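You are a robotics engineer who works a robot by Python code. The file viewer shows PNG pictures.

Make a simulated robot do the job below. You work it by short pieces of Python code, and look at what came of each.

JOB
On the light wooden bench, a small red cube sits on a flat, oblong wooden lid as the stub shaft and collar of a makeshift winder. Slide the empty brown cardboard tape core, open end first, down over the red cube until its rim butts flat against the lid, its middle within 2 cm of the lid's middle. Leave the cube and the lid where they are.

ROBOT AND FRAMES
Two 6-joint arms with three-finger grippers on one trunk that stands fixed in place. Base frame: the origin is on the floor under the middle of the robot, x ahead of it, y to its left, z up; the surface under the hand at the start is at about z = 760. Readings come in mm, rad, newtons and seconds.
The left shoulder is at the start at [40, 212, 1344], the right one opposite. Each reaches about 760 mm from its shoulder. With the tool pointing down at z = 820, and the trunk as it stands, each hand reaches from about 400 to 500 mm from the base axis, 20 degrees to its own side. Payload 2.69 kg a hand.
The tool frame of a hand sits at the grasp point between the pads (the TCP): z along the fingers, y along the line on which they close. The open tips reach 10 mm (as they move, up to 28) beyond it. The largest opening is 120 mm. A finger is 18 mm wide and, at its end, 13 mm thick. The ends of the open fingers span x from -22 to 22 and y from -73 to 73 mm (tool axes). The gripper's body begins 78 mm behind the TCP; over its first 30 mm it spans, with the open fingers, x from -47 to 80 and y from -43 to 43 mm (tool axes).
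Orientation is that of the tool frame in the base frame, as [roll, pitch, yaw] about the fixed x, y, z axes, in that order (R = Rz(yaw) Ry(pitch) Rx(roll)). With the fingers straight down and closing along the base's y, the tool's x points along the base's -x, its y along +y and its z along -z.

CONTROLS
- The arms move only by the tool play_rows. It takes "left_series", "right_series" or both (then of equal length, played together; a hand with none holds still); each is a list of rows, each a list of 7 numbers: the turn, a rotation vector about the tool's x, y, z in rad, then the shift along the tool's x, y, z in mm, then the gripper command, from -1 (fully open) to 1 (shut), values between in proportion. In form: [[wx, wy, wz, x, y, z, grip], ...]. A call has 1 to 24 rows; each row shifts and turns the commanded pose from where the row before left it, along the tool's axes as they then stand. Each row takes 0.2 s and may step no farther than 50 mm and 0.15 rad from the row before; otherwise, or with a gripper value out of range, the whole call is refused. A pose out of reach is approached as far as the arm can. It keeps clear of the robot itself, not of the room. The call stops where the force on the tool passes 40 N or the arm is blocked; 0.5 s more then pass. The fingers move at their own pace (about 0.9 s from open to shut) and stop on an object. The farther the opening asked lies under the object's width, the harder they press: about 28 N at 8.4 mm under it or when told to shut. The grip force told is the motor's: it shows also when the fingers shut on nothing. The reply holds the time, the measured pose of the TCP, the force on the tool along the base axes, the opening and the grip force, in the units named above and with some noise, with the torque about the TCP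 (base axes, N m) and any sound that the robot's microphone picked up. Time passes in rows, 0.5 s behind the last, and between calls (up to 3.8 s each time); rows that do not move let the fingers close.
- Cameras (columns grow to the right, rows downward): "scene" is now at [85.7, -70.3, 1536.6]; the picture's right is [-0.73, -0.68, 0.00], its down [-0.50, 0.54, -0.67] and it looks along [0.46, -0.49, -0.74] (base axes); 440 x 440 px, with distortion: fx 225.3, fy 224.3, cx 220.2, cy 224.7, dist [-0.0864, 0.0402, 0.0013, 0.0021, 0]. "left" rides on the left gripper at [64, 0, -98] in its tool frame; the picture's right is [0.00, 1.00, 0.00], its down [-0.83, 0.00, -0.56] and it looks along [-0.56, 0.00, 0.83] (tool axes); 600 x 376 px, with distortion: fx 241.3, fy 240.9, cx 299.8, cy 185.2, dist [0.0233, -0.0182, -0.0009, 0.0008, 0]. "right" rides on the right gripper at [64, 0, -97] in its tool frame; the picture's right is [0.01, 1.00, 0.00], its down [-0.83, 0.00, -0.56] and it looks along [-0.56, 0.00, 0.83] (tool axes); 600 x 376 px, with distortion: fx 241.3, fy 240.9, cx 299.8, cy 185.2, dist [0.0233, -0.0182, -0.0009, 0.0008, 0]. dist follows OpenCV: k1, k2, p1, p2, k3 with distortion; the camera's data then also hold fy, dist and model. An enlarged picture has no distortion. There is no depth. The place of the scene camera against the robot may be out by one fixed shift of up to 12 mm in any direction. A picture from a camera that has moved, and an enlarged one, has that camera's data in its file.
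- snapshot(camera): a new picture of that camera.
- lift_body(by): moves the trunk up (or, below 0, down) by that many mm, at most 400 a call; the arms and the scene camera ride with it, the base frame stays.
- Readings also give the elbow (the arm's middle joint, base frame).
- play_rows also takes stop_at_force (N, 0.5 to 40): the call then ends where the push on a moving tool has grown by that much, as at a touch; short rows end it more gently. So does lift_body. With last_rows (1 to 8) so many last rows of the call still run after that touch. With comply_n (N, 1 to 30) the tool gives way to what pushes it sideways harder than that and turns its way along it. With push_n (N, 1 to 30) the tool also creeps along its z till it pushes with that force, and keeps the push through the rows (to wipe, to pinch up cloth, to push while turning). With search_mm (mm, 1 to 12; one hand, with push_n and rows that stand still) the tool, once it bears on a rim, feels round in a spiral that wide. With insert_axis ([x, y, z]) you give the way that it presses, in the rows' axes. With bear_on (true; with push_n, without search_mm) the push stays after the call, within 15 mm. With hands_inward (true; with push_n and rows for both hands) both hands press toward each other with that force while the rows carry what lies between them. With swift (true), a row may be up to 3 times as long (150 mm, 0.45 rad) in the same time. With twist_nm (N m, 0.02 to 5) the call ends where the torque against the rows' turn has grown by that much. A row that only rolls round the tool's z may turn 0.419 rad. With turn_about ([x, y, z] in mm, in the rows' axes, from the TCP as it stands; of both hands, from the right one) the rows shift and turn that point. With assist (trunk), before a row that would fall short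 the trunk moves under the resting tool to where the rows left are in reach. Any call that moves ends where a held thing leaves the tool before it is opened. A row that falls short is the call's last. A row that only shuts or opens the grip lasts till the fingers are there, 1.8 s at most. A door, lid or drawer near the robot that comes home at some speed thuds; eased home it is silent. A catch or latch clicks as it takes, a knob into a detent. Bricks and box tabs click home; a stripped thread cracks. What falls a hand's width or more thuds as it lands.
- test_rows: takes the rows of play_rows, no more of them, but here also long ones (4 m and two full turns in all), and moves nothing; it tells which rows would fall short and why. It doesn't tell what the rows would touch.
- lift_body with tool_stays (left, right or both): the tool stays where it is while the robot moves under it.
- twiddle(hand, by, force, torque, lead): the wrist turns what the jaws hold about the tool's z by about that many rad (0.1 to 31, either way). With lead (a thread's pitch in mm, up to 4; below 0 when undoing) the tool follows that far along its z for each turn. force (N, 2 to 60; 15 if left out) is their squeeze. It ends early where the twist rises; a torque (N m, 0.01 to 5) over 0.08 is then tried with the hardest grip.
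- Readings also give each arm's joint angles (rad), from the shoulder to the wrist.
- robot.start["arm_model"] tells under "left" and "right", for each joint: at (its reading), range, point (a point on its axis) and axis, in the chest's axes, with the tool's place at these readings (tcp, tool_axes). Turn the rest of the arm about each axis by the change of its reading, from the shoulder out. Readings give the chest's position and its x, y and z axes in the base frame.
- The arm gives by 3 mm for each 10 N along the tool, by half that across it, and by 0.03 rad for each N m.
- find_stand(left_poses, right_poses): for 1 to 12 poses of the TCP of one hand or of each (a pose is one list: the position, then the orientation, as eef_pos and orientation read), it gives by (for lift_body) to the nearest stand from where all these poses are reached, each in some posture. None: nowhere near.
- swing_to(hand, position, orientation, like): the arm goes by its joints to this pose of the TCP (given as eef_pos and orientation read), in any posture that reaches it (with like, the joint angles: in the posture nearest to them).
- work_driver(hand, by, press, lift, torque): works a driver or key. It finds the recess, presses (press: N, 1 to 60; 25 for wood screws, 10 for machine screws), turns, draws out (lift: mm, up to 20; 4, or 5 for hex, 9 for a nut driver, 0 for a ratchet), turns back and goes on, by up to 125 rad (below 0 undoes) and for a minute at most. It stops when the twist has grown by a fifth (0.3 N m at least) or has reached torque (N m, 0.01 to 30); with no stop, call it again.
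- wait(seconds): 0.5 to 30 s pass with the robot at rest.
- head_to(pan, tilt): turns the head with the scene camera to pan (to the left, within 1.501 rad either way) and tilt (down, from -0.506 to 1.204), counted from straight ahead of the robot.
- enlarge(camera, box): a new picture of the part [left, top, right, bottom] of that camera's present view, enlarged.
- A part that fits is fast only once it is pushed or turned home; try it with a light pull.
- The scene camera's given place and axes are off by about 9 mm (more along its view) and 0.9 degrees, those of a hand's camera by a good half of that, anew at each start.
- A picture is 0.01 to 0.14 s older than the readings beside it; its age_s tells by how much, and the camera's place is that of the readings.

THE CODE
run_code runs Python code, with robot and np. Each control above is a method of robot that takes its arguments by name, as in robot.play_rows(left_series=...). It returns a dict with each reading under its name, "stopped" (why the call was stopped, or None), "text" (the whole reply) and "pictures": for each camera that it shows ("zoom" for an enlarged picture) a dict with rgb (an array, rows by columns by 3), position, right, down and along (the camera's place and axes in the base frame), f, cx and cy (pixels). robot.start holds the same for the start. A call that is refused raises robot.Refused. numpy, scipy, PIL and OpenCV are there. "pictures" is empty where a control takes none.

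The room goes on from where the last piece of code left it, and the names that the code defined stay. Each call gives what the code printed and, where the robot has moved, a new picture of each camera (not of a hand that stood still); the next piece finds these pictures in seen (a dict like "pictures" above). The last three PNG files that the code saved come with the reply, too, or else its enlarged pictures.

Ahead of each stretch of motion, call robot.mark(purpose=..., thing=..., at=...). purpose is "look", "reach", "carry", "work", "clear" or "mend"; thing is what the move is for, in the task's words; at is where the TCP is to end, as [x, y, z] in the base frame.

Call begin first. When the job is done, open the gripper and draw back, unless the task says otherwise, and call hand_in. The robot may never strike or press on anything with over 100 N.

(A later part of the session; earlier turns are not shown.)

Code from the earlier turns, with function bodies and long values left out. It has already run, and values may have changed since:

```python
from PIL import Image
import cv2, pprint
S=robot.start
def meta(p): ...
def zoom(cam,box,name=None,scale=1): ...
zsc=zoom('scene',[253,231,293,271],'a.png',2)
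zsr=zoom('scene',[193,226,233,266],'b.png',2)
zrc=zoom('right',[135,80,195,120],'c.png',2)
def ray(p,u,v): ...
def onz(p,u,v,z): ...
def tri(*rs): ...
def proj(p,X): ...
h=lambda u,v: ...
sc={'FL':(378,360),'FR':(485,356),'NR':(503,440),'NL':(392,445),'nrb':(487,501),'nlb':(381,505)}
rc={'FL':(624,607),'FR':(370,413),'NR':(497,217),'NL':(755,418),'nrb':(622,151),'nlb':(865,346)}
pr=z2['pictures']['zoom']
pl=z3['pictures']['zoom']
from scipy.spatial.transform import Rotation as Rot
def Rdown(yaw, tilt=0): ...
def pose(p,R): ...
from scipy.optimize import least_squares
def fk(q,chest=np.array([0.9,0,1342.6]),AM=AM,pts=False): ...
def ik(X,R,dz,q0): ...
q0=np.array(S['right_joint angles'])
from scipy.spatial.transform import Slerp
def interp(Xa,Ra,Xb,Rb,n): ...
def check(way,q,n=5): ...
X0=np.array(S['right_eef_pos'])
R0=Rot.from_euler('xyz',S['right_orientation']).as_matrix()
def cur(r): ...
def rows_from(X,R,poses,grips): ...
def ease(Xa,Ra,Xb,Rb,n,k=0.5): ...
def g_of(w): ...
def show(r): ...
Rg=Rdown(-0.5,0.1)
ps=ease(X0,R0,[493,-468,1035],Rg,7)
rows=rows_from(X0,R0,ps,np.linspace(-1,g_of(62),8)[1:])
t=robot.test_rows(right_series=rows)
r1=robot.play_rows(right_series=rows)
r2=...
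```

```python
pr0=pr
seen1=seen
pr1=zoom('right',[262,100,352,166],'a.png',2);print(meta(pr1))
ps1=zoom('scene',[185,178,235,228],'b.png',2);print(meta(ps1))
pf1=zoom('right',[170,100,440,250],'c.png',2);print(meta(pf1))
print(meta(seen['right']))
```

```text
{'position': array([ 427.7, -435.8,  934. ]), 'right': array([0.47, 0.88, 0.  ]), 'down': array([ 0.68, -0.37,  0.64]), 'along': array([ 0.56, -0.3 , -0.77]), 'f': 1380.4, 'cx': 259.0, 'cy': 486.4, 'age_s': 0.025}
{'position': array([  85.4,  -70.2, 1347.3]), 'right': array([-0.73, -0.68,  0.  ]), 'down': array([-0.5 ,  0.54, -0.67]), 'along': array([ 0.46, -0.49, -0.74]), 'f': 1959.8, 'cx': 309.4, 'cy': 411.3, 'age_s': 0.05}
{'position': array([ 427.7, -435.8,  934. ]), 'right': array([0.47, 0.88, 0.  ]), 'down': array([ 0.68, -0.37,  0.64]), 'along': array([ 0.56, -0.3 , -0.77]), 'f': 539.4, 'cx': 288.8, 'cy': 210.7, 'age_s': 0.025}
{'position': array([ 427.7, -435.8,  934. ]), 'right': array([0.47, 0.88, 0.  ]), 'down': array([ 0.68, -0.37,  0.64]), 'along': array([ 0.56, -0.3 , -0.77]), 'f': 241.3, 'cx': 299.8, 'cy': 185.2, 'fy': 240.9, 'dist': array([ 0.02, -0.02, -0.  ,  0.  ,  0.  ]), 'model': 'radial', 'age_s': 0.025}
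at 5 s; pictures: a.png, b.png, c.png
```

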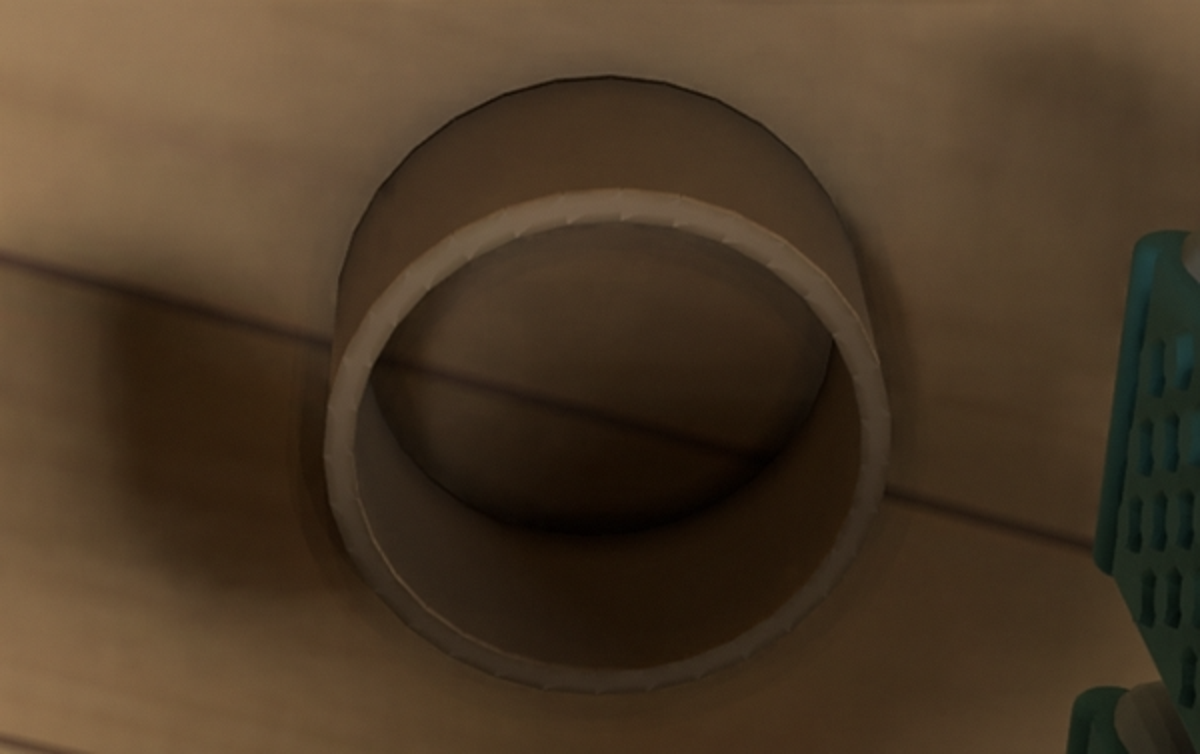

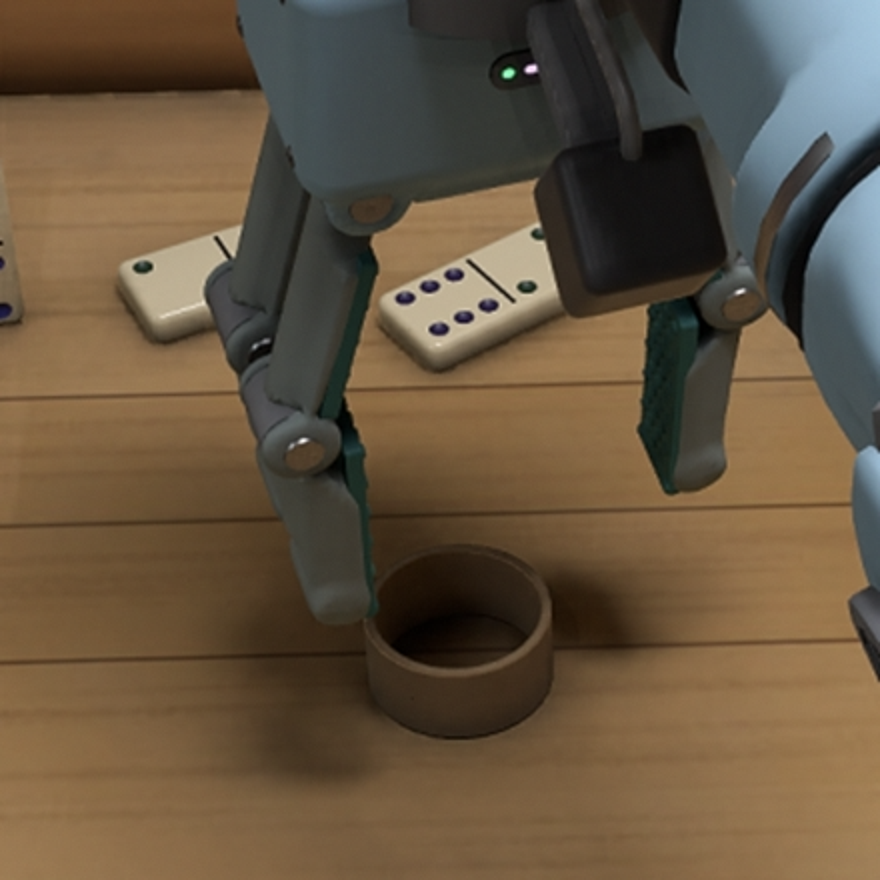

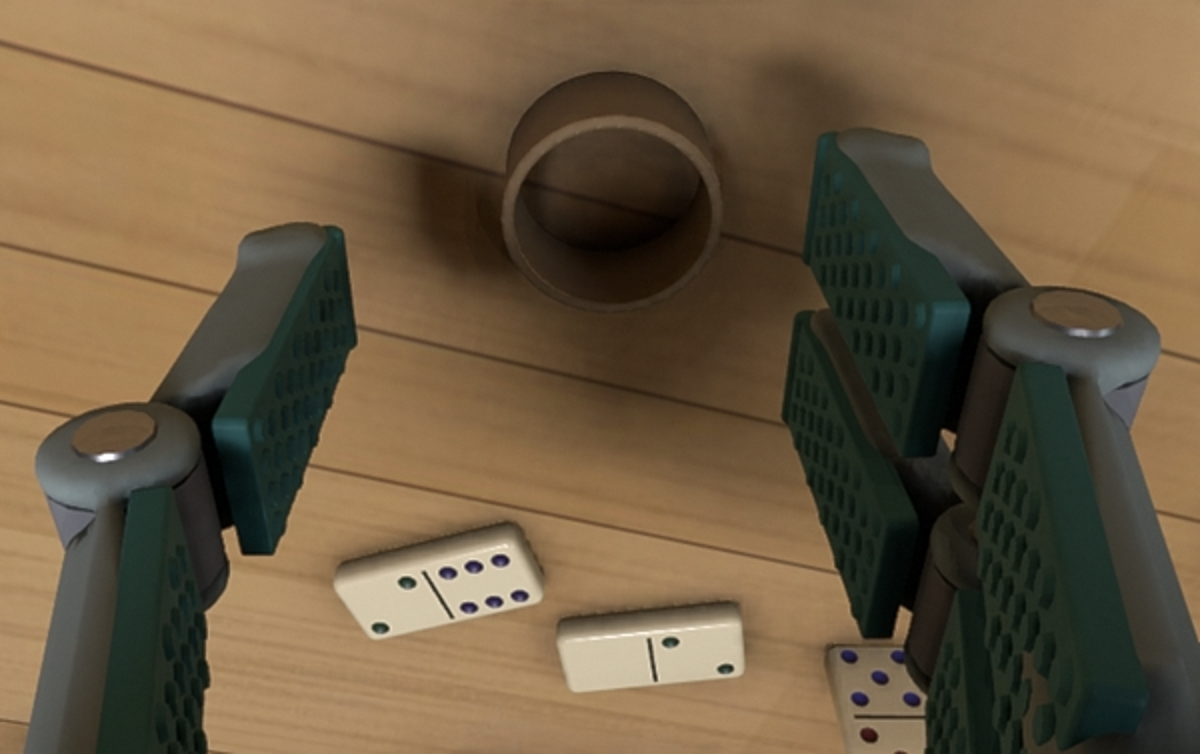

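```python
def circ_res(p,pts,c,n,r):
    out=[]
    for u,v in pts:
        o,d=ray(p,u,v);t=((c-o)@n)/(d@n);X=o+t*d
        out.append((np.linalg.norm(X-c)-r)/t*p['f'])
    return out
H=lambda L:[h(*a) for a in L]
obs=[(pr1,H([(325,450),(890,430),(615,188),(605,693),(450,235),(790,245),(410,630),(790,630)]),'to'),
     (pr1,H([(355,440),(862,430),(610,221),(610,668),(470,260),(770,270)]),'ti'),
     (pr1,H([(608,75),(455,119),(381,188),(760,124),(800,160),(342,270)]),'bo'),
     (pr1,H([(600,535),(430,480),(780,455)]),'bi'),
     (pr0,[(234,203),(352,204),(293,158.5),(293,249.5)],'to'),
     (pr0,[(240,203),(346,204),(293,165),(293,245)],'ti'),
     (pr0,[(296,124.5)],'bo'),(pr0,[(293,210)],'bi')]
ez=np.array([0,0,1.])
def res(x,obs):
    out=[]
    for p,pts,k in obs:
        c=np.array([x[0],x[1],x[2]+(x[3] if k[0]=='t' else 0)])
        out+=circ_res(p,pts,c,ez,x[4] if k[1]=='o' else x[5])
    return np.array(out)
s=least_squares(res,[499,-471,760,20,18.5,16.5],args=(obs,));print(s.x,np.abs(s.fun).max(),s.fun.std())
for zb in (756,760,764):
    s2=least_squares(lambda y:res(np.r_[y[:2],zb,y[2:]],obs[:4]),[499,-471,20,18.5,16.5]);print(zb,s2.x,s2.fun.std())
    s2=least_squares(lambda y:res(np.r_[y[:2],zb,y[2:]],obs[4:]),[499,-471,20,18.5,16.5]);print('  ',zb,s2.x,s2.fun.std())
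# dominoes pips triangulation
Xc,Rc=cur(r2)
def to_tool(p,X,R):
    q=dict(p);q['position']=R.T@(p['position']-X)
    for k in('right','down','along'):q[k]=R.T@p[k]
    return q
pt=to_tool(pf1,Xc,Rc);print(meta(pt))
def ony(p,u,v,y):
    o,d=ray(p,u,v); return o+d*(y-o[1])/d[1]
for uv,y in [((343,229),-30.85),((357,343),-30.85),((820,135),30.85),((804,260),30.85),((796,314),30.85),((782,418),30.85),((250,420),-30.85),((274,553),-30.85),((930,305),30.85)]:
    print(uv,ony(pt,*h(*uv),y))
for uv in [(457,609)]:
    print(tri(ray(ps1,*h(*uv)),ray(pr1,*h(607,440))))
```

```text
[ 514.33 -474.88  743.79   18.79   19.71   17.53] 5.81398251364526 2.189336900982323
756 [ 508.74 -472.47   17.74   18.44   16.43] 0.8756018346534528
   756 [ 504.55 -471.69   17.83   18.97   16.86] 0.5247400428204605
760 [ 506.92 -471.65   17.34   18.02   16.06] 0.8756018346510201
   760 [ 501.37 -471.23   17.63   18.77   16.68] 0.5247400428039533
764 [ 505.1  -470.82   16.94   17.61   15.69] 0.8756018346494333
   764 [ 498.2  -470.77   17.44   18.56   16.49] 0.524740042818039
{'position': array([ 62.27,  -0.5 , -95.81]), 'right': array([0.01, 1.  , 0.  ]), 'down': array([-0.83,  0.01, -0.55]), 'along': array([-0.55,  0.  ,  0.83]), 'f': 539.4, 'cx': 288.8, 'cy': 210.7, 'age_s': 0.025}
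(343, 229) [  5.55 -30.85  34.06]
(357, 343) [-11.34 -30.85  34.06]
(820, 135) [15.89 30.85 41.41]
(804, 260) [-1.64 30.85 41.02]
(796, 314) [-10.32  30.85  41.51]
(782, 418) [-28.24  30.85  41.62]
(250, 420) [  6.65 -30.85 -12.3 ]
(274, 553) [ -9.06 -30.85 -12.82]
(930, 305) [ 17.98  30.85 -10.16]
(array([ 505.11, -470.75,  778.64]), [0.0564489269926648, 0.05644892699279536])
at 5 s; pictures: none, as the robot has not moved
```

```python
im=Image.fromarray(S['pictures']['right']['rgb'])
im.crop((120,140,220,250)).resize((800,880),Image.BICUBIC).save('a.png')
im.crop((385,120,505,270)).resize((720,900),Image.BICUBIC).save('b.png')
im.crop((200,180,320,300)).resize((960,960),Image.BICUBIC).save('c.png')
print(meta(to_tool(S['pictures']['right'],X0,R0)))
for i in range(3):
    r=robot.snapshot(camera='right');print(r.keys(), r.get('right_eef_pos'),r.get('right_orientation'),r['pictures']['right']['position'])
```

```text
{'position': array([ 64.3,  -1.7, -98.2]), 'right': array([0.01, 1.  , 0.  ]), 'down': array([-0.83,  0.  , -0.56]), 'along': array([-0.56,  0.  ,  0.83]), 'f': 241.3, 'cx': 299.8, 'cy': 185.2, 'fy': 240.9, 'dist': array([ 0.02, -0.02, -0.  ,  0.  ,  0.  ]), 'model': 'radial', 'age_s': 0.035}
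dict_keys(['stopped', 'text', 'taken', 'pictures']) None None [ 427.7 -435.8  934. ]
dict_keys(['stopped', 'text', 'taken', 'pictures']) None None [ 427.7 -435.8  934. ]
dict_keys(['stopped', 'text', 'taken', 'pictures']) None None [ 427.7 -435.8  934. ]
at 5 s; pictures: a.png, b.png, c.png
```

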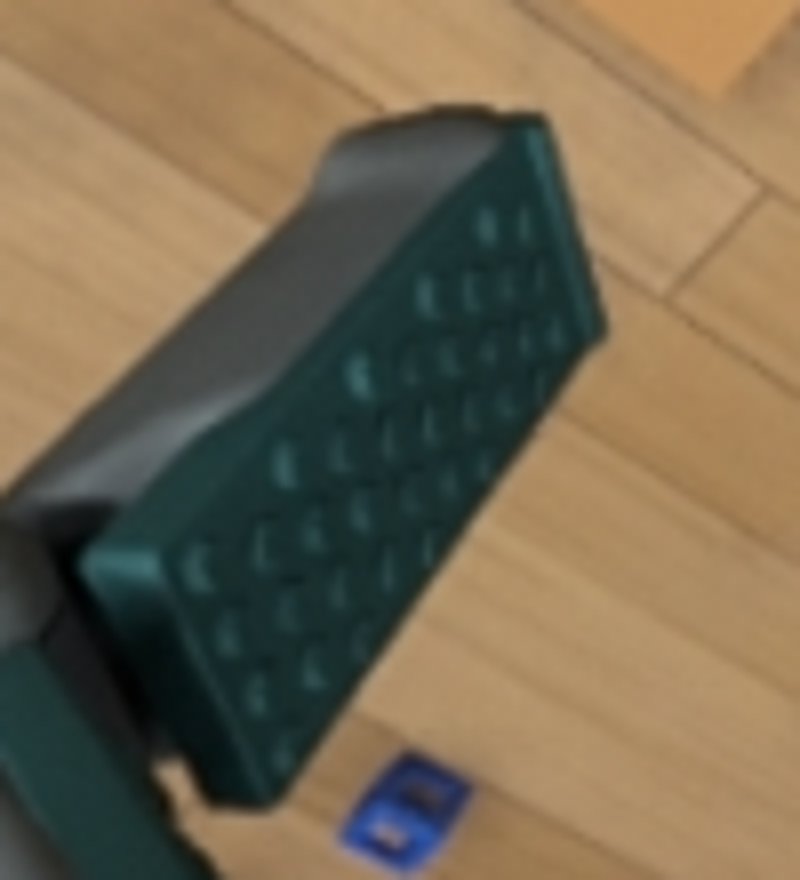

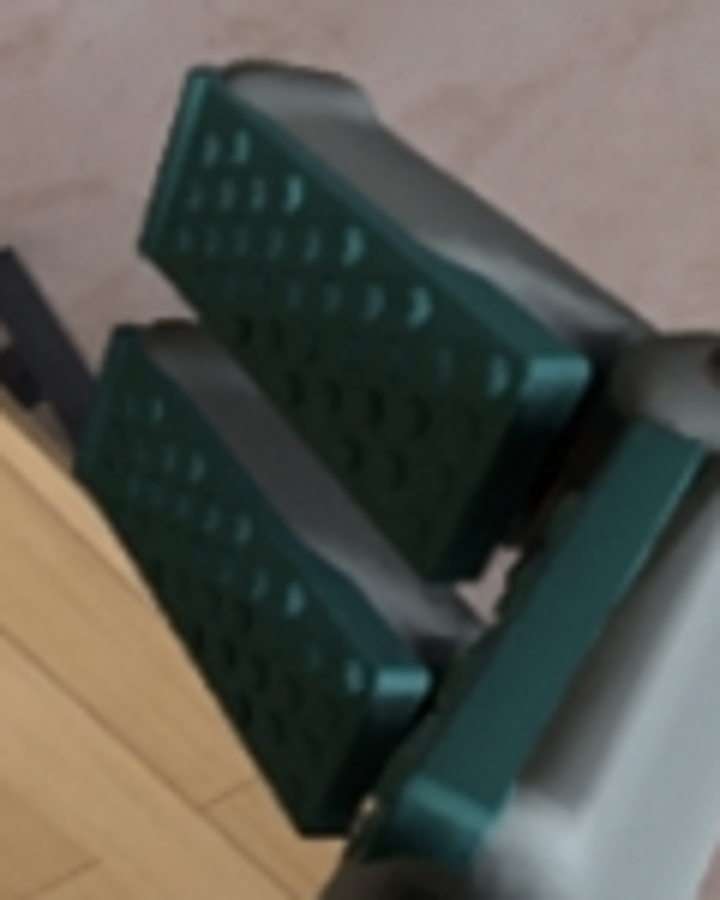

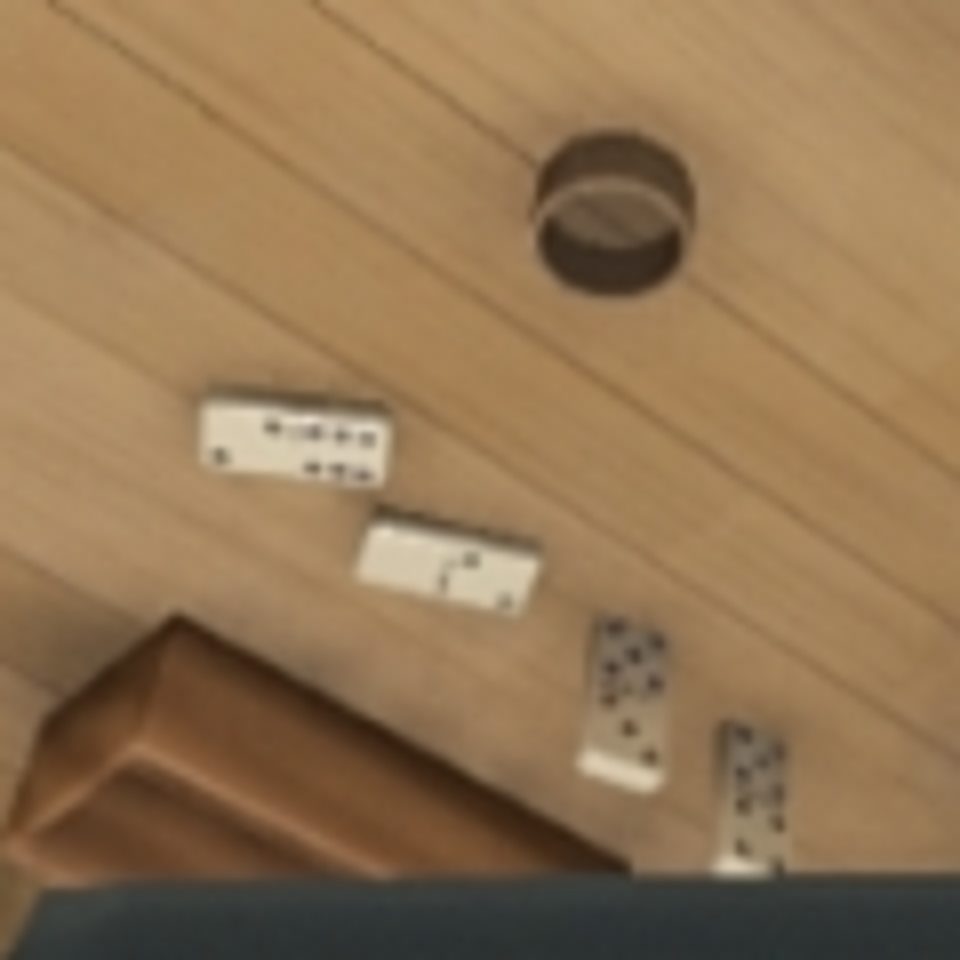

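```python
for i in range(3):
    w=robot.wait(seconds=0.5);print(w['right_eef_pos'],w['right_orientation'],w['right_opening'],w['right_joint angles'],w['chest position'])
    p=robot.snapshot(camera='right')['pictures']['right'];print(p['position'],meta(to_tool(p,*cur(w)))['position'],to_tool(p,*cur(w))['along'].round(4).tolist(), fk(np.array(w['right_joint angles']),np.array(w['chest position']))[0])
```

```text
[491.4, -469.1, 843.7] [3.139, 0.101, 2.642] 61.7 [0.908, 0.557, 0.0, 0.881, 0.333, -1.749, 0.138] [0.7, -0.2, 1153.3]
[ 427.8 -435.8  933.6] [ 62.35  -0.99 -96.68] [-0.5553, 0.0038, 0.8316] [ 492.13 -469.05  843.72]
[491.5, -469.0, 843.6] [3.139, 0.101, 2.642] 61.7 [0.906, 0.557, 0.0, 0.881, 0.333, -1.749, 0.138] [0.8, -0.3, 1153.3]
[ 427.2 -435.9  934.5] [ 62.76  -1.5  -97.73] [-0.5561, 0.0041, 0.8311] [ 491.61 -469.15  842.82]
[491.5, -469.1, 843.5] [3.139, 0.101, 2.642] 61.7 [0.906, 0.557, 0.0, 0.881, 0.333, -1.749, 0.138] [0.8, -0.3, 1153.3]
[ 427.2 -435.9  934.4] [ 62.81  -1.41 -97.74] [-0.5561, 0.004, 0.8311] [ 491.61 -469.15  842.82]
at 6 s; pictures: scene
```

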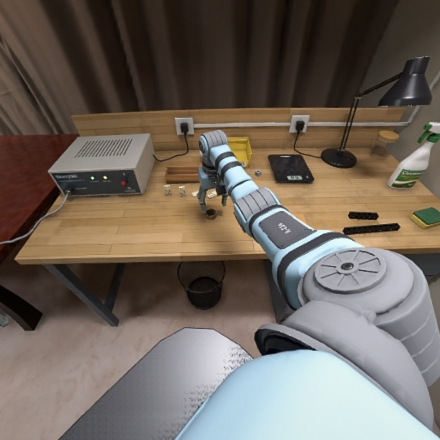

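```python
pR0=S['pictures']['right'];pR1=seen1['right']
X1,R1=cur(w)
cam_t=to_tool(pR0,X0,R0)
Cn=np.array([63.5,-1.5,-97.7]);Bn=np.array([cam_t['right'],cam_t['down'],cam_t['along']]).T
def adj(p,dc,dr):
    # dc,dr in camera axes
    B=np.array([p['right'],p['down'],p['along']]).T
    q=dict(p);q['position']=p['position']+B@dc
    B2=B@Rot.from_rotvec(dr).as_matrix()
    q['right'],q['down'],q['along']=B2.T
    return q
def intool(p):
    q=dict(p);q['position']=Cn.copy();q['right'],q['down'],q['along']=Bn.T;return q
ca=lambda u,v:(120+(u+.5)/8-.5,140+(v+.5)/8-.5)
cb=lambda u,v:(385+(u+.5)/6-.5,120+(v+.5)/6-.5)
cc=lambda u,v:(200+(u+.5)/8-.5,180+(v+.5)/8-.5)
f_open=[ca(545,116),ca(608,335),cb(190,69),cb(139,250),cb(114,328),cb(77,470)]
f_mid=H([(343,229),(357,343),(820,135),(804,260),(796,314),(782,418)])
# domino pips: (start hand, now hand, now scene)
pips=[(cc(220,457),h(380,628),h(539,234)),(cc(272,427),h(406,582),h(527,287)),(cc(367,438),h(500,560),h(439,329)),(cc(362,474),h(519,596),h(405,298)),(cc(505,601),h(725,668),h(143,267))]
def full(x,verbose=False):
    dc,dr=x[0:3],x[3:6];sc_,sr_=x[6:9],x[9:12];ring=x[12:18];a,b,zt,gy=x[18:22];zp=x[22];pp=x[23:33].reshape(5,2)
    d0,d1=x[33:39],x[39:45]
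    A0=lambda p:adj(adj(p,dc,dr),d0[:3],d0[3:]);A1=lambda p:adj(adj(p,dc,dr),d1[:3],d1[3:]);AS=lambda p:adj(p,sc_,sr_)
    out=list(dc/[3,3,5])+list(dr/0.006)+list(sc_/[7,7,10])+list(sr_/0.01)+[gy/1.0]+list(d0/[.6,.6,.6,.002,.002,.002])+list(d1/[.6,.6,.6,.002,.002,.002])
    xs=[a,-a,b+a,b-a,-b+a,-b-a];sg=[-1,-1,1,1,1,1]
    fo=[];fm=[]
    for k in range(6):
        fo+=list((proj(adj(intool(pR0),dc,dr),[xs[k],sg[k]*(60+gy),10])-f_open[k])/0.7)
        fm+=list((proj(adj(intool(pf1),dc,dr),[xs[k],sg[k]*(30.85+gy),zt])-f_mid[k])/1.5)
    o=[(A1(p) if p is pr1 else A0(p),pts,k) for p,pts,k in obs]
    o+=[(AS(ps1),H([(363,610),(552,608),(457,545),(457,676)]),'to'),(AS(ps1),H([(459,738)]),'bo'),
        (AS(zsr),H([(338,406),(540,404),(438,325),(439,488)]),'to'),(AS(zsr),H([(441,543)]),'bo')]
    rr=list(res(ring,o)/1.0)
    pe=[]
    for k,(u0,u1,u2) in enumerate(pips):
        P=np.r_[pp[k],zp]
        pe+=list((proj(A0(pR0),P)-u0)/0.4)+list((proj(A1(pf1),P)-u1)/0.7)+list((proj(AS(ps1),P)-u2)/1.0)
    if verbose: print(np.array(fo),np.array(fm),np.array(rr),np.array(pe),sep='\n')
    return np.array(out+fo+fm+rr+pe)
x0=np.r_[np.zeros(12),[503,-471,760,18,18.5,16.5],[8.5,13,27,0],767,np.array([onz(pf1,*p[1],767)[:2] for p in pips]).ravel(),np.zeros(12)]
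sb=least_squares(full,x0,x_scale='jac');x=sb.x
cov=np.linalg.inv(sb.jac.T@sb.jac);sd=np.sqrt(np.diag(cov))
full(x,True)
print('dc',x[:3],'dr',x[3:6]*57.3,'scene',x[6:9],x[9:12]*57.3);print('ring',x[12:18],sd[12:18]);print('finger',x[18:22],sd[18:22],'zp',x[22]);print(x[33:36],x[39:42])
print('cam in tool',Cn+Bn@x[:3])
```

```text
[ 0.21  0.09  0.14 -0.46  0.48 -0.01  0.17 -0.14  0.81 -0.33 -0.34  0.48]
[-0.29  0.28 -0.01  0.1  -0.47  0.06 -0.54  0.08 -0.21  0.13  0.   -0.2 ]
[-0.76 -0.46  0.5  -0.23 -0.03 -0.35  1.23  0.07 -0.06  1.18 -0.36 -0.53
 -0.22 -0.24  0.89 -0.04 -0.43 -0.05 -0.63 -0.33 -1.51  1.55 -0.11 -0.29
  0.16  0.73 -0.32  0.19  0.63 -0.92  0.    0.46  0.86  0.45 -0.22 -0.58
 -0.11 -0.48 -0.13  0.36  0.54  1.   -0.16]
[ 0.18  0.09  0.37 -0.12  0.54 -0.34  0.44 -0.12  0.17  0.22  0.44 -0.07
  0.38  0.06 -0.31  0.24 -0.15  0.31  0.79  0.07 -0.38  0.07 -0.11 -0.1
  0.19  0.55 -0.88 -0.01 -0.78  0.65]
dc [  1.06   1.8  -11.51] dr [-0.33  0.22  0.41] scene [4.43 1.72 4.9 ] [ 0.13 -0.62  0.25]
ring [ 509.91 -470.28  757.29   18.38   19.49   17.36] [1.11 0.75 1.54 0.2  0.12 0.11]
finger [ 8.73 12.91 25.68  0.21] [0.15 0.19 0.56 0.38] zp 762.8098193913497
[-0.06 -0.    0.11] [ 0.06  0.02 -0.14]
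cam in tool [  68.42   -0.45 -108.27]
at 6 s; pictures: none, as the robot has not moved
```

```python
dc,dr=x[:3].copy(),x[3:6].copy();ringfit=x[12:18].copy()
Xg=np.array([508.1,-469.3,791.5])
q1=np.array(w['right_joint angles'])
for t_ in (0.1,0.12,0.14):
    print(t_,ik(Xg,Rdown(-0.5,t_),-189.3,q1))
ps=[(X1+np.array([.55,.55,.22])*(Xg-X1),Rg),(X1+np.array([.9,.9,.5])*(Xg-X1),Rg),(X1+np.array([1,1,.78])*(Xg-X1),Rg),(Xg,Rg)]
rows=rows_from(X1,R1,ps,[g_of(62)]*4);print(np.array(rows))
print(robot.test_rows(right_series=rows)['text'])
```

```text
0.1 (array([ 1.03,  0.49,  0.  ,  0.45,  0.24, -1.44,  0.06]), np.float64(1.5230808783976467e-12))
0.12 (array([ 0.98,  0.5 ,  0.  ,  0.56,  0.26, -1.47,  0.08]), np.float64(2.2568693982733086e-13))
0.14 (array([ 0.93,  0.5 ,  0.  ,  0.64,  0.28, -1.49,  0.1 ]), np.float64(3.9564673545989586e-13))
[[ 0.    0.    0.   -6.87  4.25 12.21 -0.03]
 [ 0.    0.    0.   -3.65  2.72 15.   -0.03]
 [ 0.    0.    0.   -0.01  0.78 14.63 -0.03]
 [ 0.    0.    0.    1.14  0.   11.38 -0.03]]
every row is in reach
at 6 s; pictures: scene
```

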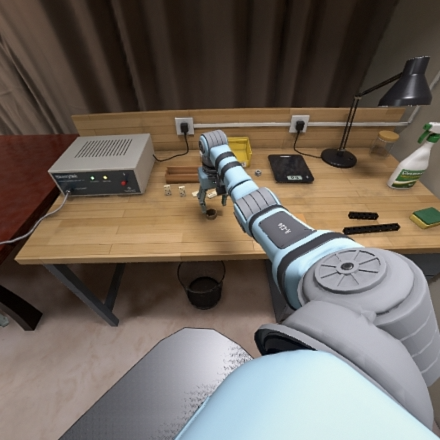

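```python
robot.mark(purpose='reach',thing='brown cardboard tape core',at=Xg.tolist())
r3=robot.play_rows(right_series=rows);show(r3)
pf2=zoom('right',[190,100,420,250],'a.png',2);print(meta(pf2))
ps2=zoom('scene',[190,188,235,233],'b.png',2)
```

```text
stopped None
time 7.6
right_eef_pos [508.1, -468.7, 792.1]
right_orientation [-3.134, 0.096, 2.645]
right_contact_force [1.1, -0.7, 0.6]
right_torque [-0.03, 0.01, -0.01]
right_opening 61.7
right_gripper_force 0.0
right_joint angles [1.059, 0.489, 0.0, 0.401, 0.222, -1.417, 0.051]
chest position [1.0, -0.2, 1153.3]
{'position': array([ 445.4, -436.1,  881.8]), 'right': array([ 0.47,  0.88, -0.01]), 'down': array([ 0.68, -0.36,  0.63]), 'along': array([ 0.55, -0.31, -0.77]), 'f': 606.1, 'cx': 287.3, 'cy': 213.5, 'age_s': 0.045}
at 8 s; pictures: scene, right, a.png, b.png
```

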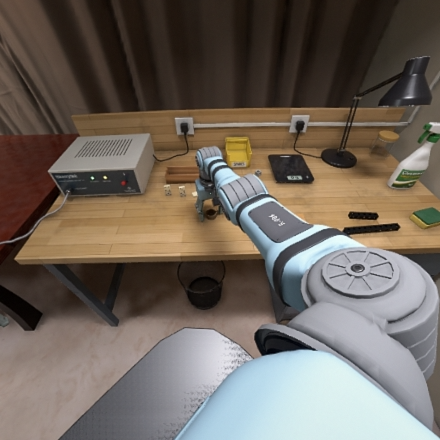

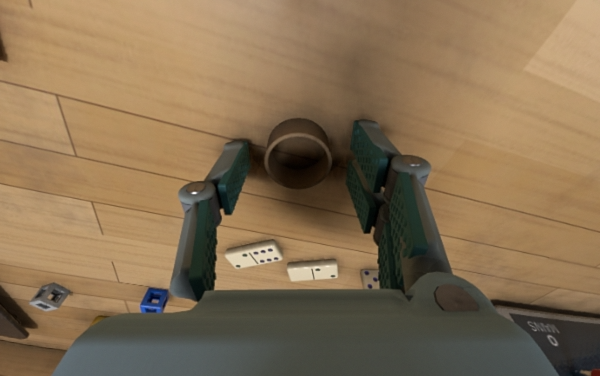

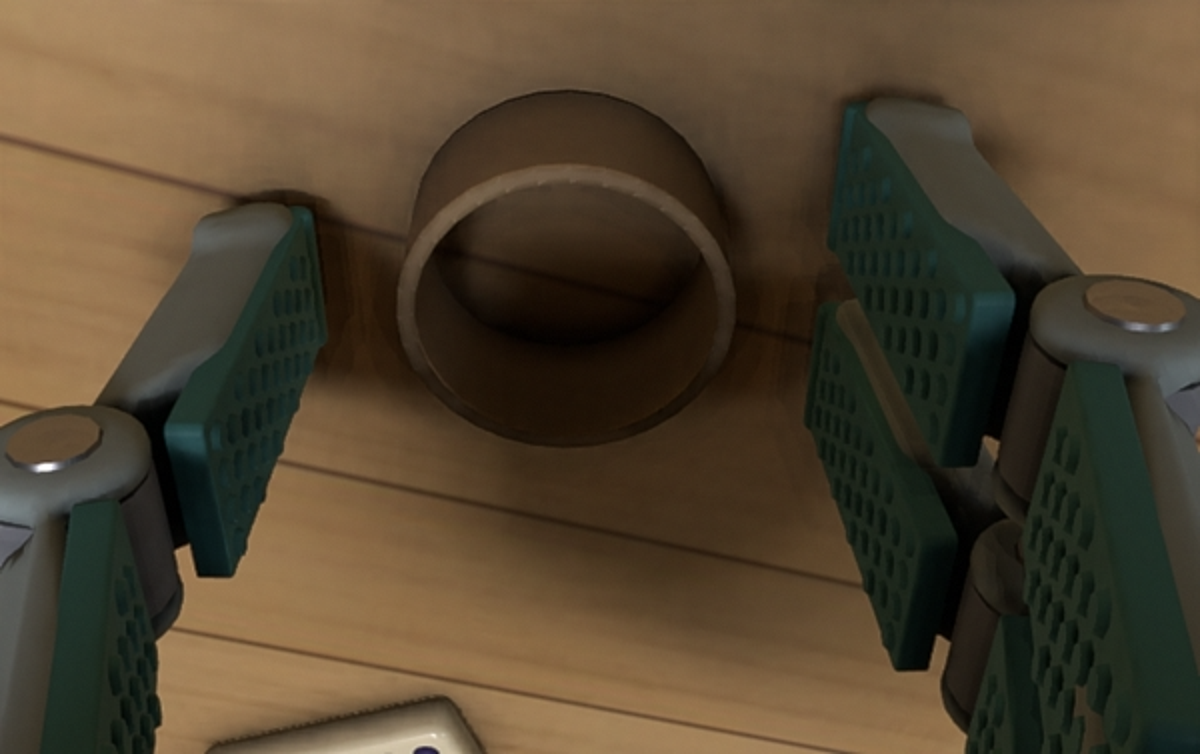

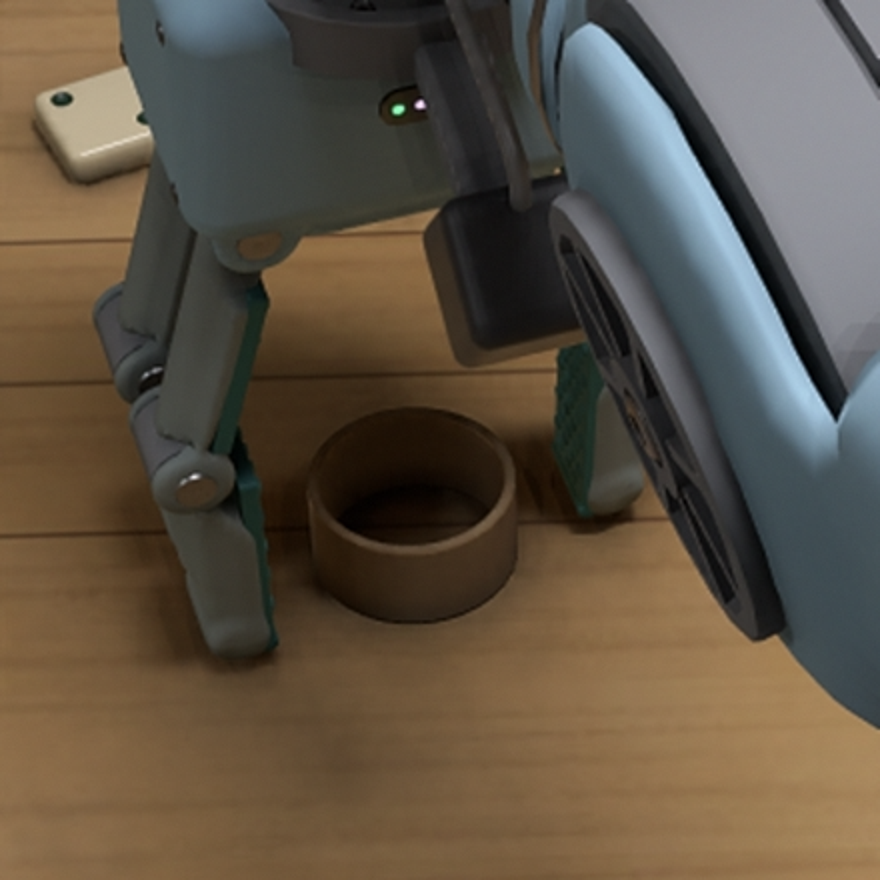

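```python
obs2=[(pf2,H([(396,305),(735,300),(568,164),(565,447),(450,200),(690,205),(470,420),(670,415)]),'to'),
      (pf2,H([(415,300),(716,300),(568,182)]),'ti'),(pf2,H([(568,89),(470,121),(665,121),(425,172)]),'bo'),(pf2,H([(566,346)]),'bi')]
def T(p): return adj(intool(p),dc,dr)
def fit_tool(obs_,Ro=19.49,Ri=17.36,Ht=18.38,n0=(0,0)):
    def f(y):
        n=np.array([y[3],y[4],-1.]);n/=np.linalg.norm(n);out=[]
        for p,pts,k in obs_:
            c=y[:3]+(n*Ht if k[0]=='t' else 0)
            out+=circ_res(T(p),pts,c,n,Ro if k[1]=='o' else Ri)
        return out
    s=least_squares(f,[0,0,33,n0[0],n0[1]]);return s.x,s.fun
y,e=fit_tool(obs2);print(y.round(3).tolist(),e)
X3,R3=cur(r3);print(X3+R3@y[:3],(R3.T@ez).round(3).tolist())
o=[(adj(p,dc,dr),pts,k) for p,pts,k in obs+obs2]
s=least_squares(res,ringfit,args=(o,));print(s.x,s.fun.std())
s=least_squares(res,ringfit,args=(o[:4]+o[8:],));print(s.x,s.fun.std())
```

```text
[2.185, -0.57, 33.028, -0.093, -0.003] [ 0.25 -0.22 -0.55  0.89  0.39  1.21 -0.29 -0.59  0.19 -0.33 -0.42  0.34
 -0.72  0.08 -0.18 -0.3 ]
[ 508.58 -469.89  759.02] [-0.096, -0.008, -0.995]
[ 508.92 -470.03  759.12   18.26   19.27   17.16] 1.403520370935301
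[ 506.36 -468.82  764.58   17.65   18.64   16.62] 0.9491852821382556
at 8 s; pictures: none, as the robot has not moved
```

```python
robot.mark(purpose='reach',thing='brown cardboard tape core',at=X3.tolist())
G=g_of(33.5)
r4=robot.play_rows(right_series=[[0,0,0,0,0,0,g_of(42)],[0,0,0,0,0,0,G]]);show(r4)
pf3=zoom('right',[225,100,375,215],'a.png',2);print(meta(pf3))
```

```text
stopped None
time 8.9
right_eef_pos [508.0, -470.2, 791.4]
right_orientation [-3.136, 0.097, 2.645]
right_contact_force [0.2, -0.2, 0.1]
right_torque [0.05, 0.01, -0.05]
right_opening 38.8
right_gripper_force 13.2
right_joint angles [1.059, 0.49, 0.0, 0.4, 0.222, -1.417, 0.049]
chest position [0.7, -0.2, 1153.3]
{'position': array([ 445.7, -435.7,  882.9]), 'right': array([ 0.47,  0.88, -0.01]), 'down': array([ 0.68, -0.36,  0.63]), 'along': array([ 0.56, -0.3 , -0.77]), 'f': 791.0, 'cx': 299.3, 'cy': 278.7, 'age_s': 0.043}
at 9 s; pictures: scene, right, a.png
```

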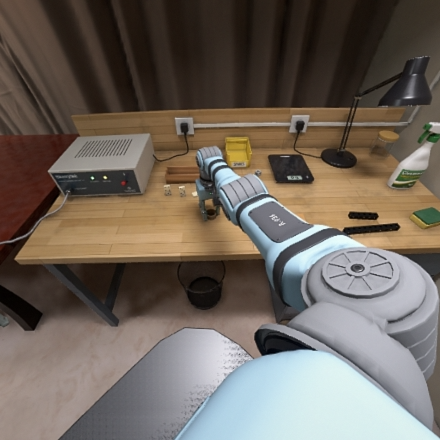

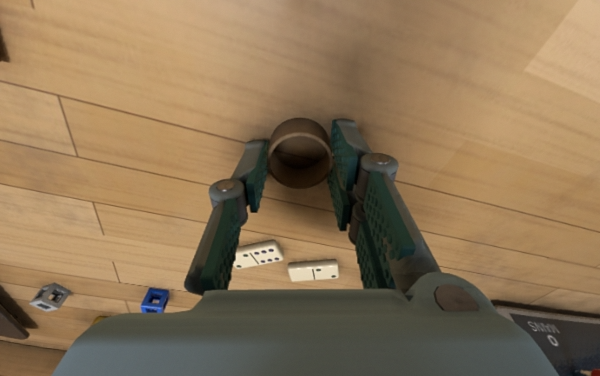

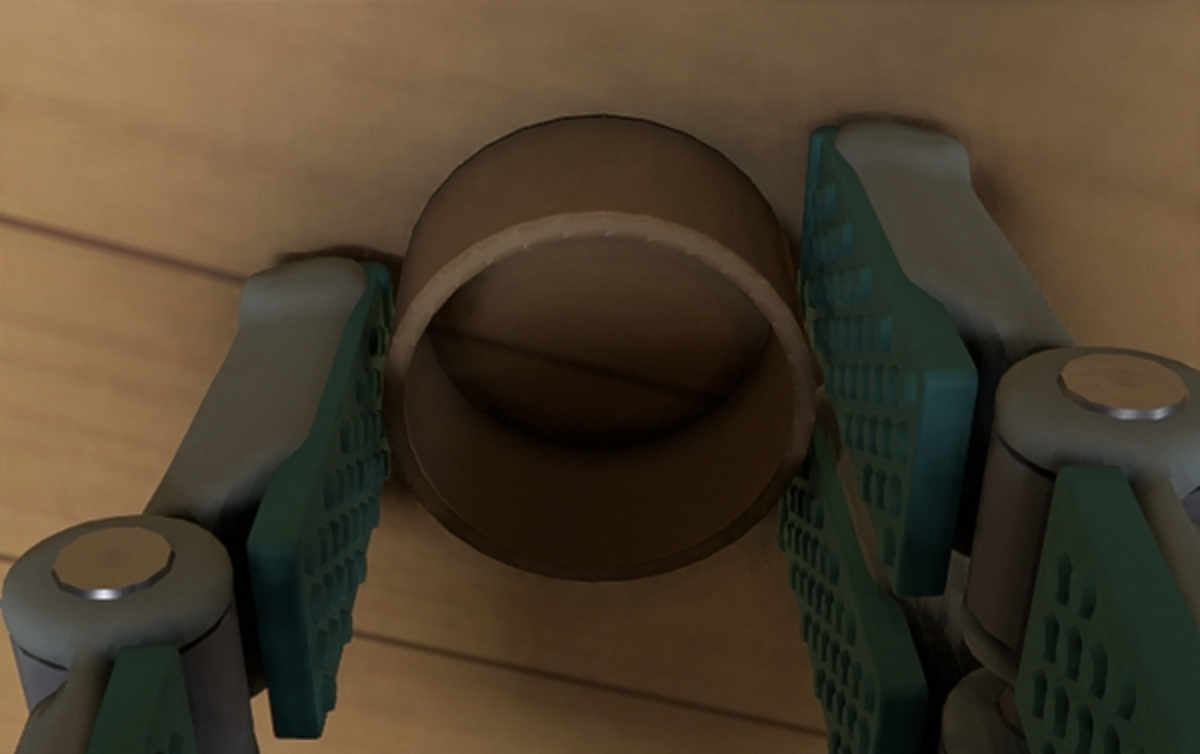

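```python
import itertools
def cube_pts(c):
    cx,cy,zb,a,yaw=c[:5];Rz=Rot.from_euler('z',yaw).as_matrix()
    D={'FL':(1,1,1),'FR':(1,-1,1),'NR':(-1,-1,1),'NL':(-1,1,1),'nrb':(-1,-1,0),'nlb':(-1,1,0),'flb':(1,1,0),'frb':(1,-1,0)}
    return {k:np.array([cx,cy,zb])+Rz@np.array([v[0]*a/2,v[1]*a/2,v[2]*a]) for k,v in D.items()}
def cres(c,views):
    P=cube_pts(c);return np.concatenate([proj(p,P[k])-np.array(uv) for p,d in views for k,uv in d.items()])
v0=(adj(zrc,dc,dr),{k:h(*v) for k,v in rc.items()})
vs=(adj(zsc,x[6:9],x[9:12]),{k:h(*v) for k,v in sc.items()})
for zb in (761,763,765):
    s=least_squares(lambda y:cres([y[0],y[1],zb,y[2],y[3]],[v0]),[305,-616,20,-0.8]);print(zb,s.x,s.fun.std())
    s2=least_squares(lambda y:cres([y[0],y[1],zb,y[2],y[3]],[vs]),[305,-616,20,-0.8]);print('   ',zb,s2.x,s2.fun.std())
L=np.array([onz(adj(pl,dc,dr),u,v,763) for u,v in [(180,31),(124,141),(415,356),(480,284)]]);print(L,L.mean(0))
s=least_squares(lambda y:cres([y[0],y[1],763,y[2],y[3]],[v0]),[305,-616,20,-0.8]);cube0=np.array([s.x[0],s.x[1],763,s.x[2],s.x[3]])
def camat(X,R,p=pR0):
    q=T(p);q=dict(q);q['position']=X+R@q['position']
    for k in('right','down','along'):q[k]=R@q[k]
    return q
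X4,R4=cur(r4)
u=(X4-cube0[:3])[:2];u/=np.linalg.norm(u)
tiles=[]
for yaw,back,z in [(-0.6,30,842),(-0.6,45,845),(-0.8,40,845),(-0.7,20,850)]:
    Xp=np.r_[cube0[:2]+back*u,z];Rp=Rdown(yaw,0.097)
    im=cv2.resize(seen['right']['rgb'][60:220,200:400].copy(),None,fx=3,fy=3)
    P=cube_pts(cube0);cam=camat(Xp,Rp)
    for a_,b_ in [('FL','FR'),('FR','NR'),('NR','NL'),('NL','FL'),('NR','nrb'),('NL','nlb'),('nrb','nlb'),('FL','flb'),('flb','nlb')]:
        cv2.line(im,tuple(((proj(cam,P[a_])-[200,60])*3).astype(int).tolist()),tuple(((proj(cam,P[b_])-[200,60])*3).astype(int).tolist()),(255,0,0),1)
    tiles.append(im);print(yaw,back,ik(Xp,Rp,-189.3,[0.3,1.1,0,1.2,1.0,-1.6,0.3]))
Image.fromarray(np.vstack([np.hstack(tiles[:2]),np.hstack(tiles[2:])])).save('a.png')
```

```text
761 [ 305.94 -618.59   20.32   -0.78] 0.9806970347551416
    761 [ 307.38 -618.03   20.     -0.79] 0.9300907829781782
763 [ 305.42 -617.57   20.21   -0.78] 0.9806970347615983
    763 [ 306.8  -616.62   19.95   -0.79] 0.9300907829503532
765 [ 304.91 -616.54   20.1    -0.78] 0.9806970347673005
    765 [ 306.22 -615.21   19.89   -0.79] 0.9300907829539029
[[ 216.77 -656.03  763.  ]
 [ 265.99 -706.28  763.  ]
 [ 393.1  -577.7   763.  ]
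 [ 344.86 -528.37  763.  ]] [ 305.18 -617.1   763.  ]
-0.6 30 (array([ 0.26,  1.17,  0.  ,  1.19,  1.09, -1.57,  0.25]), np.float64(2.5970741214005196e-13))
-0.6 45 (array([ 0.33,  1.12,  0.  ,  1.19,  1.02, -1.63,  0.25]), np.float64(7.024676451836156e-13))
-0.8 40 (array([ 0.32,  1.13,  0.  ,  1.2 ,  1.01, -1.63,  0.46]), np.float64(2.345851333137429e-13))
-0.7 20 (array([ 0.21,  1.22,  0.  ,  1.2 ,  1.14, -1.56,  0.35]), np.float64(1.675110353107155e-13))
at 9 s; pictures: a.png
```

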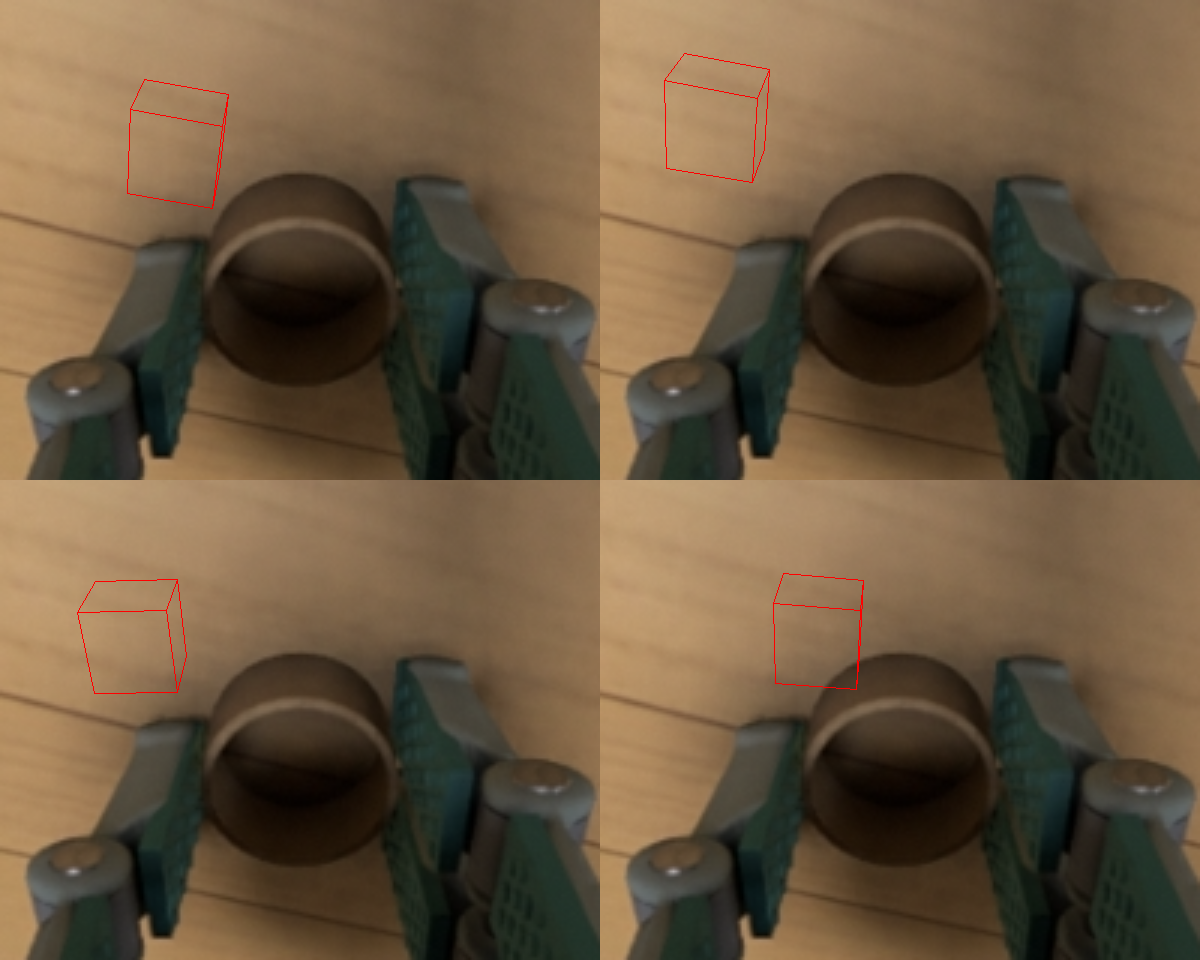

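```python
Xp=np.r_[cube0[:2]+31*u,842];Rp=Rdown(-0.62,0.097)
sl=Slerp([0,1],Rot.from_matrix([R4,Rp]))
fr=[0.0,0.04,0.16,0.33,0.52,0.71,0.87,0.97,1.0];zs=[803,823,840,848,850,849,846,843,842]
ps=[(np.r_[X4[:2]+(Xp-X4)[:2]*f,z],sl(f).as_matrix()) for f,z in zip(fr,zs)]
rows=rows_from(X4,R4,ps,[G]*len(ps));print(np.linalg.norm(np.array(rows)[:,3:6],axis=1))
t=robot.test_rows(right_series=rows);print(t['text'])
if 'every row is in reach' in t['text']:
    robot.mark(purpose='carry',thing='brown cardboard tape core',at=Xp.tolist())
    r5=robot.play_rows(right_series=rows);show(r5)
```

```text
[11.6  21.84 31.35 38.16 41.75 41.72 35.25 22.15  6.66]
every row is in reach
stopped None
time 11.3
right_eef_pos [329.8, -597.8, 842.8]
right_orientation [3.14, 0.096, 2.522]
right_contact_force [-0.2, -0.5, -0.9]
right_torque [0.02, 0.01, 0.03]
right_opening 38.4
right_gripper_force 12.2
right_joint angles [0.26, 1.168, 0.0, 1.194, 1.08, -1.578, 0.274]
chest position [0.7, -0.2, 1153.3]
at 11 s; pictures: scene, right
```

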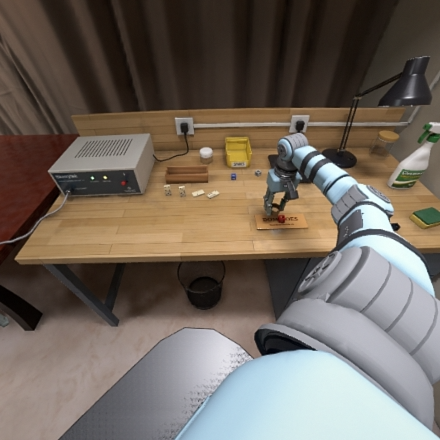

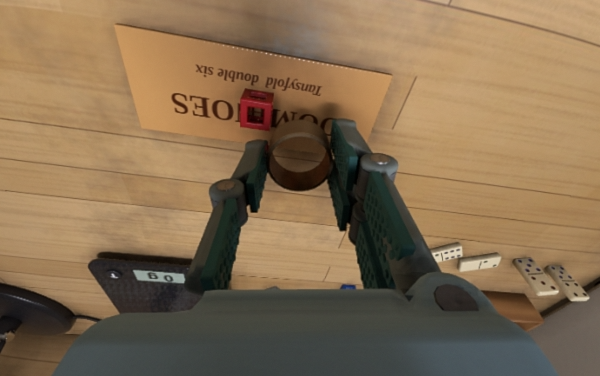

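```python
pc5=zoom('right',[221,82,293,136],'a.png',2);print(meta(pc5))
pr5=zoom('right',[238,114,362,196],'b.png',2);print(meta(pr5))
ps5=zoom('scene',[255,186,301,232],'c.png',2);print(meta(ps5))
```

```text
{'position': array([ 271.6, -557.3,  933. ]), 'right': array([0.58, 0.81, 0.  ]), 'down': array([ 0.63, -0.45,  0.63]), 'along': array([ 0.52, -0.37, -0.77]), 'f': 1691.6, 'cx': 599.2, 'cy': 720.9, 'age_s': 0.038}
{'position': array([ 271.6, -557.3,  933. ]), 'right': array([0.58, 0.81, 0.  ]), 'down': array([ 0.63, -0.45,  0.63]), 'along': array([ 0.52, -0.37, -0.77]), 'f': 1109.3, 'cx': 299.3, 'cy': 326.8, 'age_s': 0.038}
{'position': array([  85.6,  -70.3, 1347.3]), 'right': array([-0.73, -0.68,  0.  ]), 'down': array([-0.5 ,  0.54, -0.67]), 'along': array([ 0.46, -0.49, -0.74]), 'f': 2115.2, 'cx': -327.2, 'cy': 370.5, 'age_s': 0.03}
at 11 s; pictures: a.png, b.png, c.png
```

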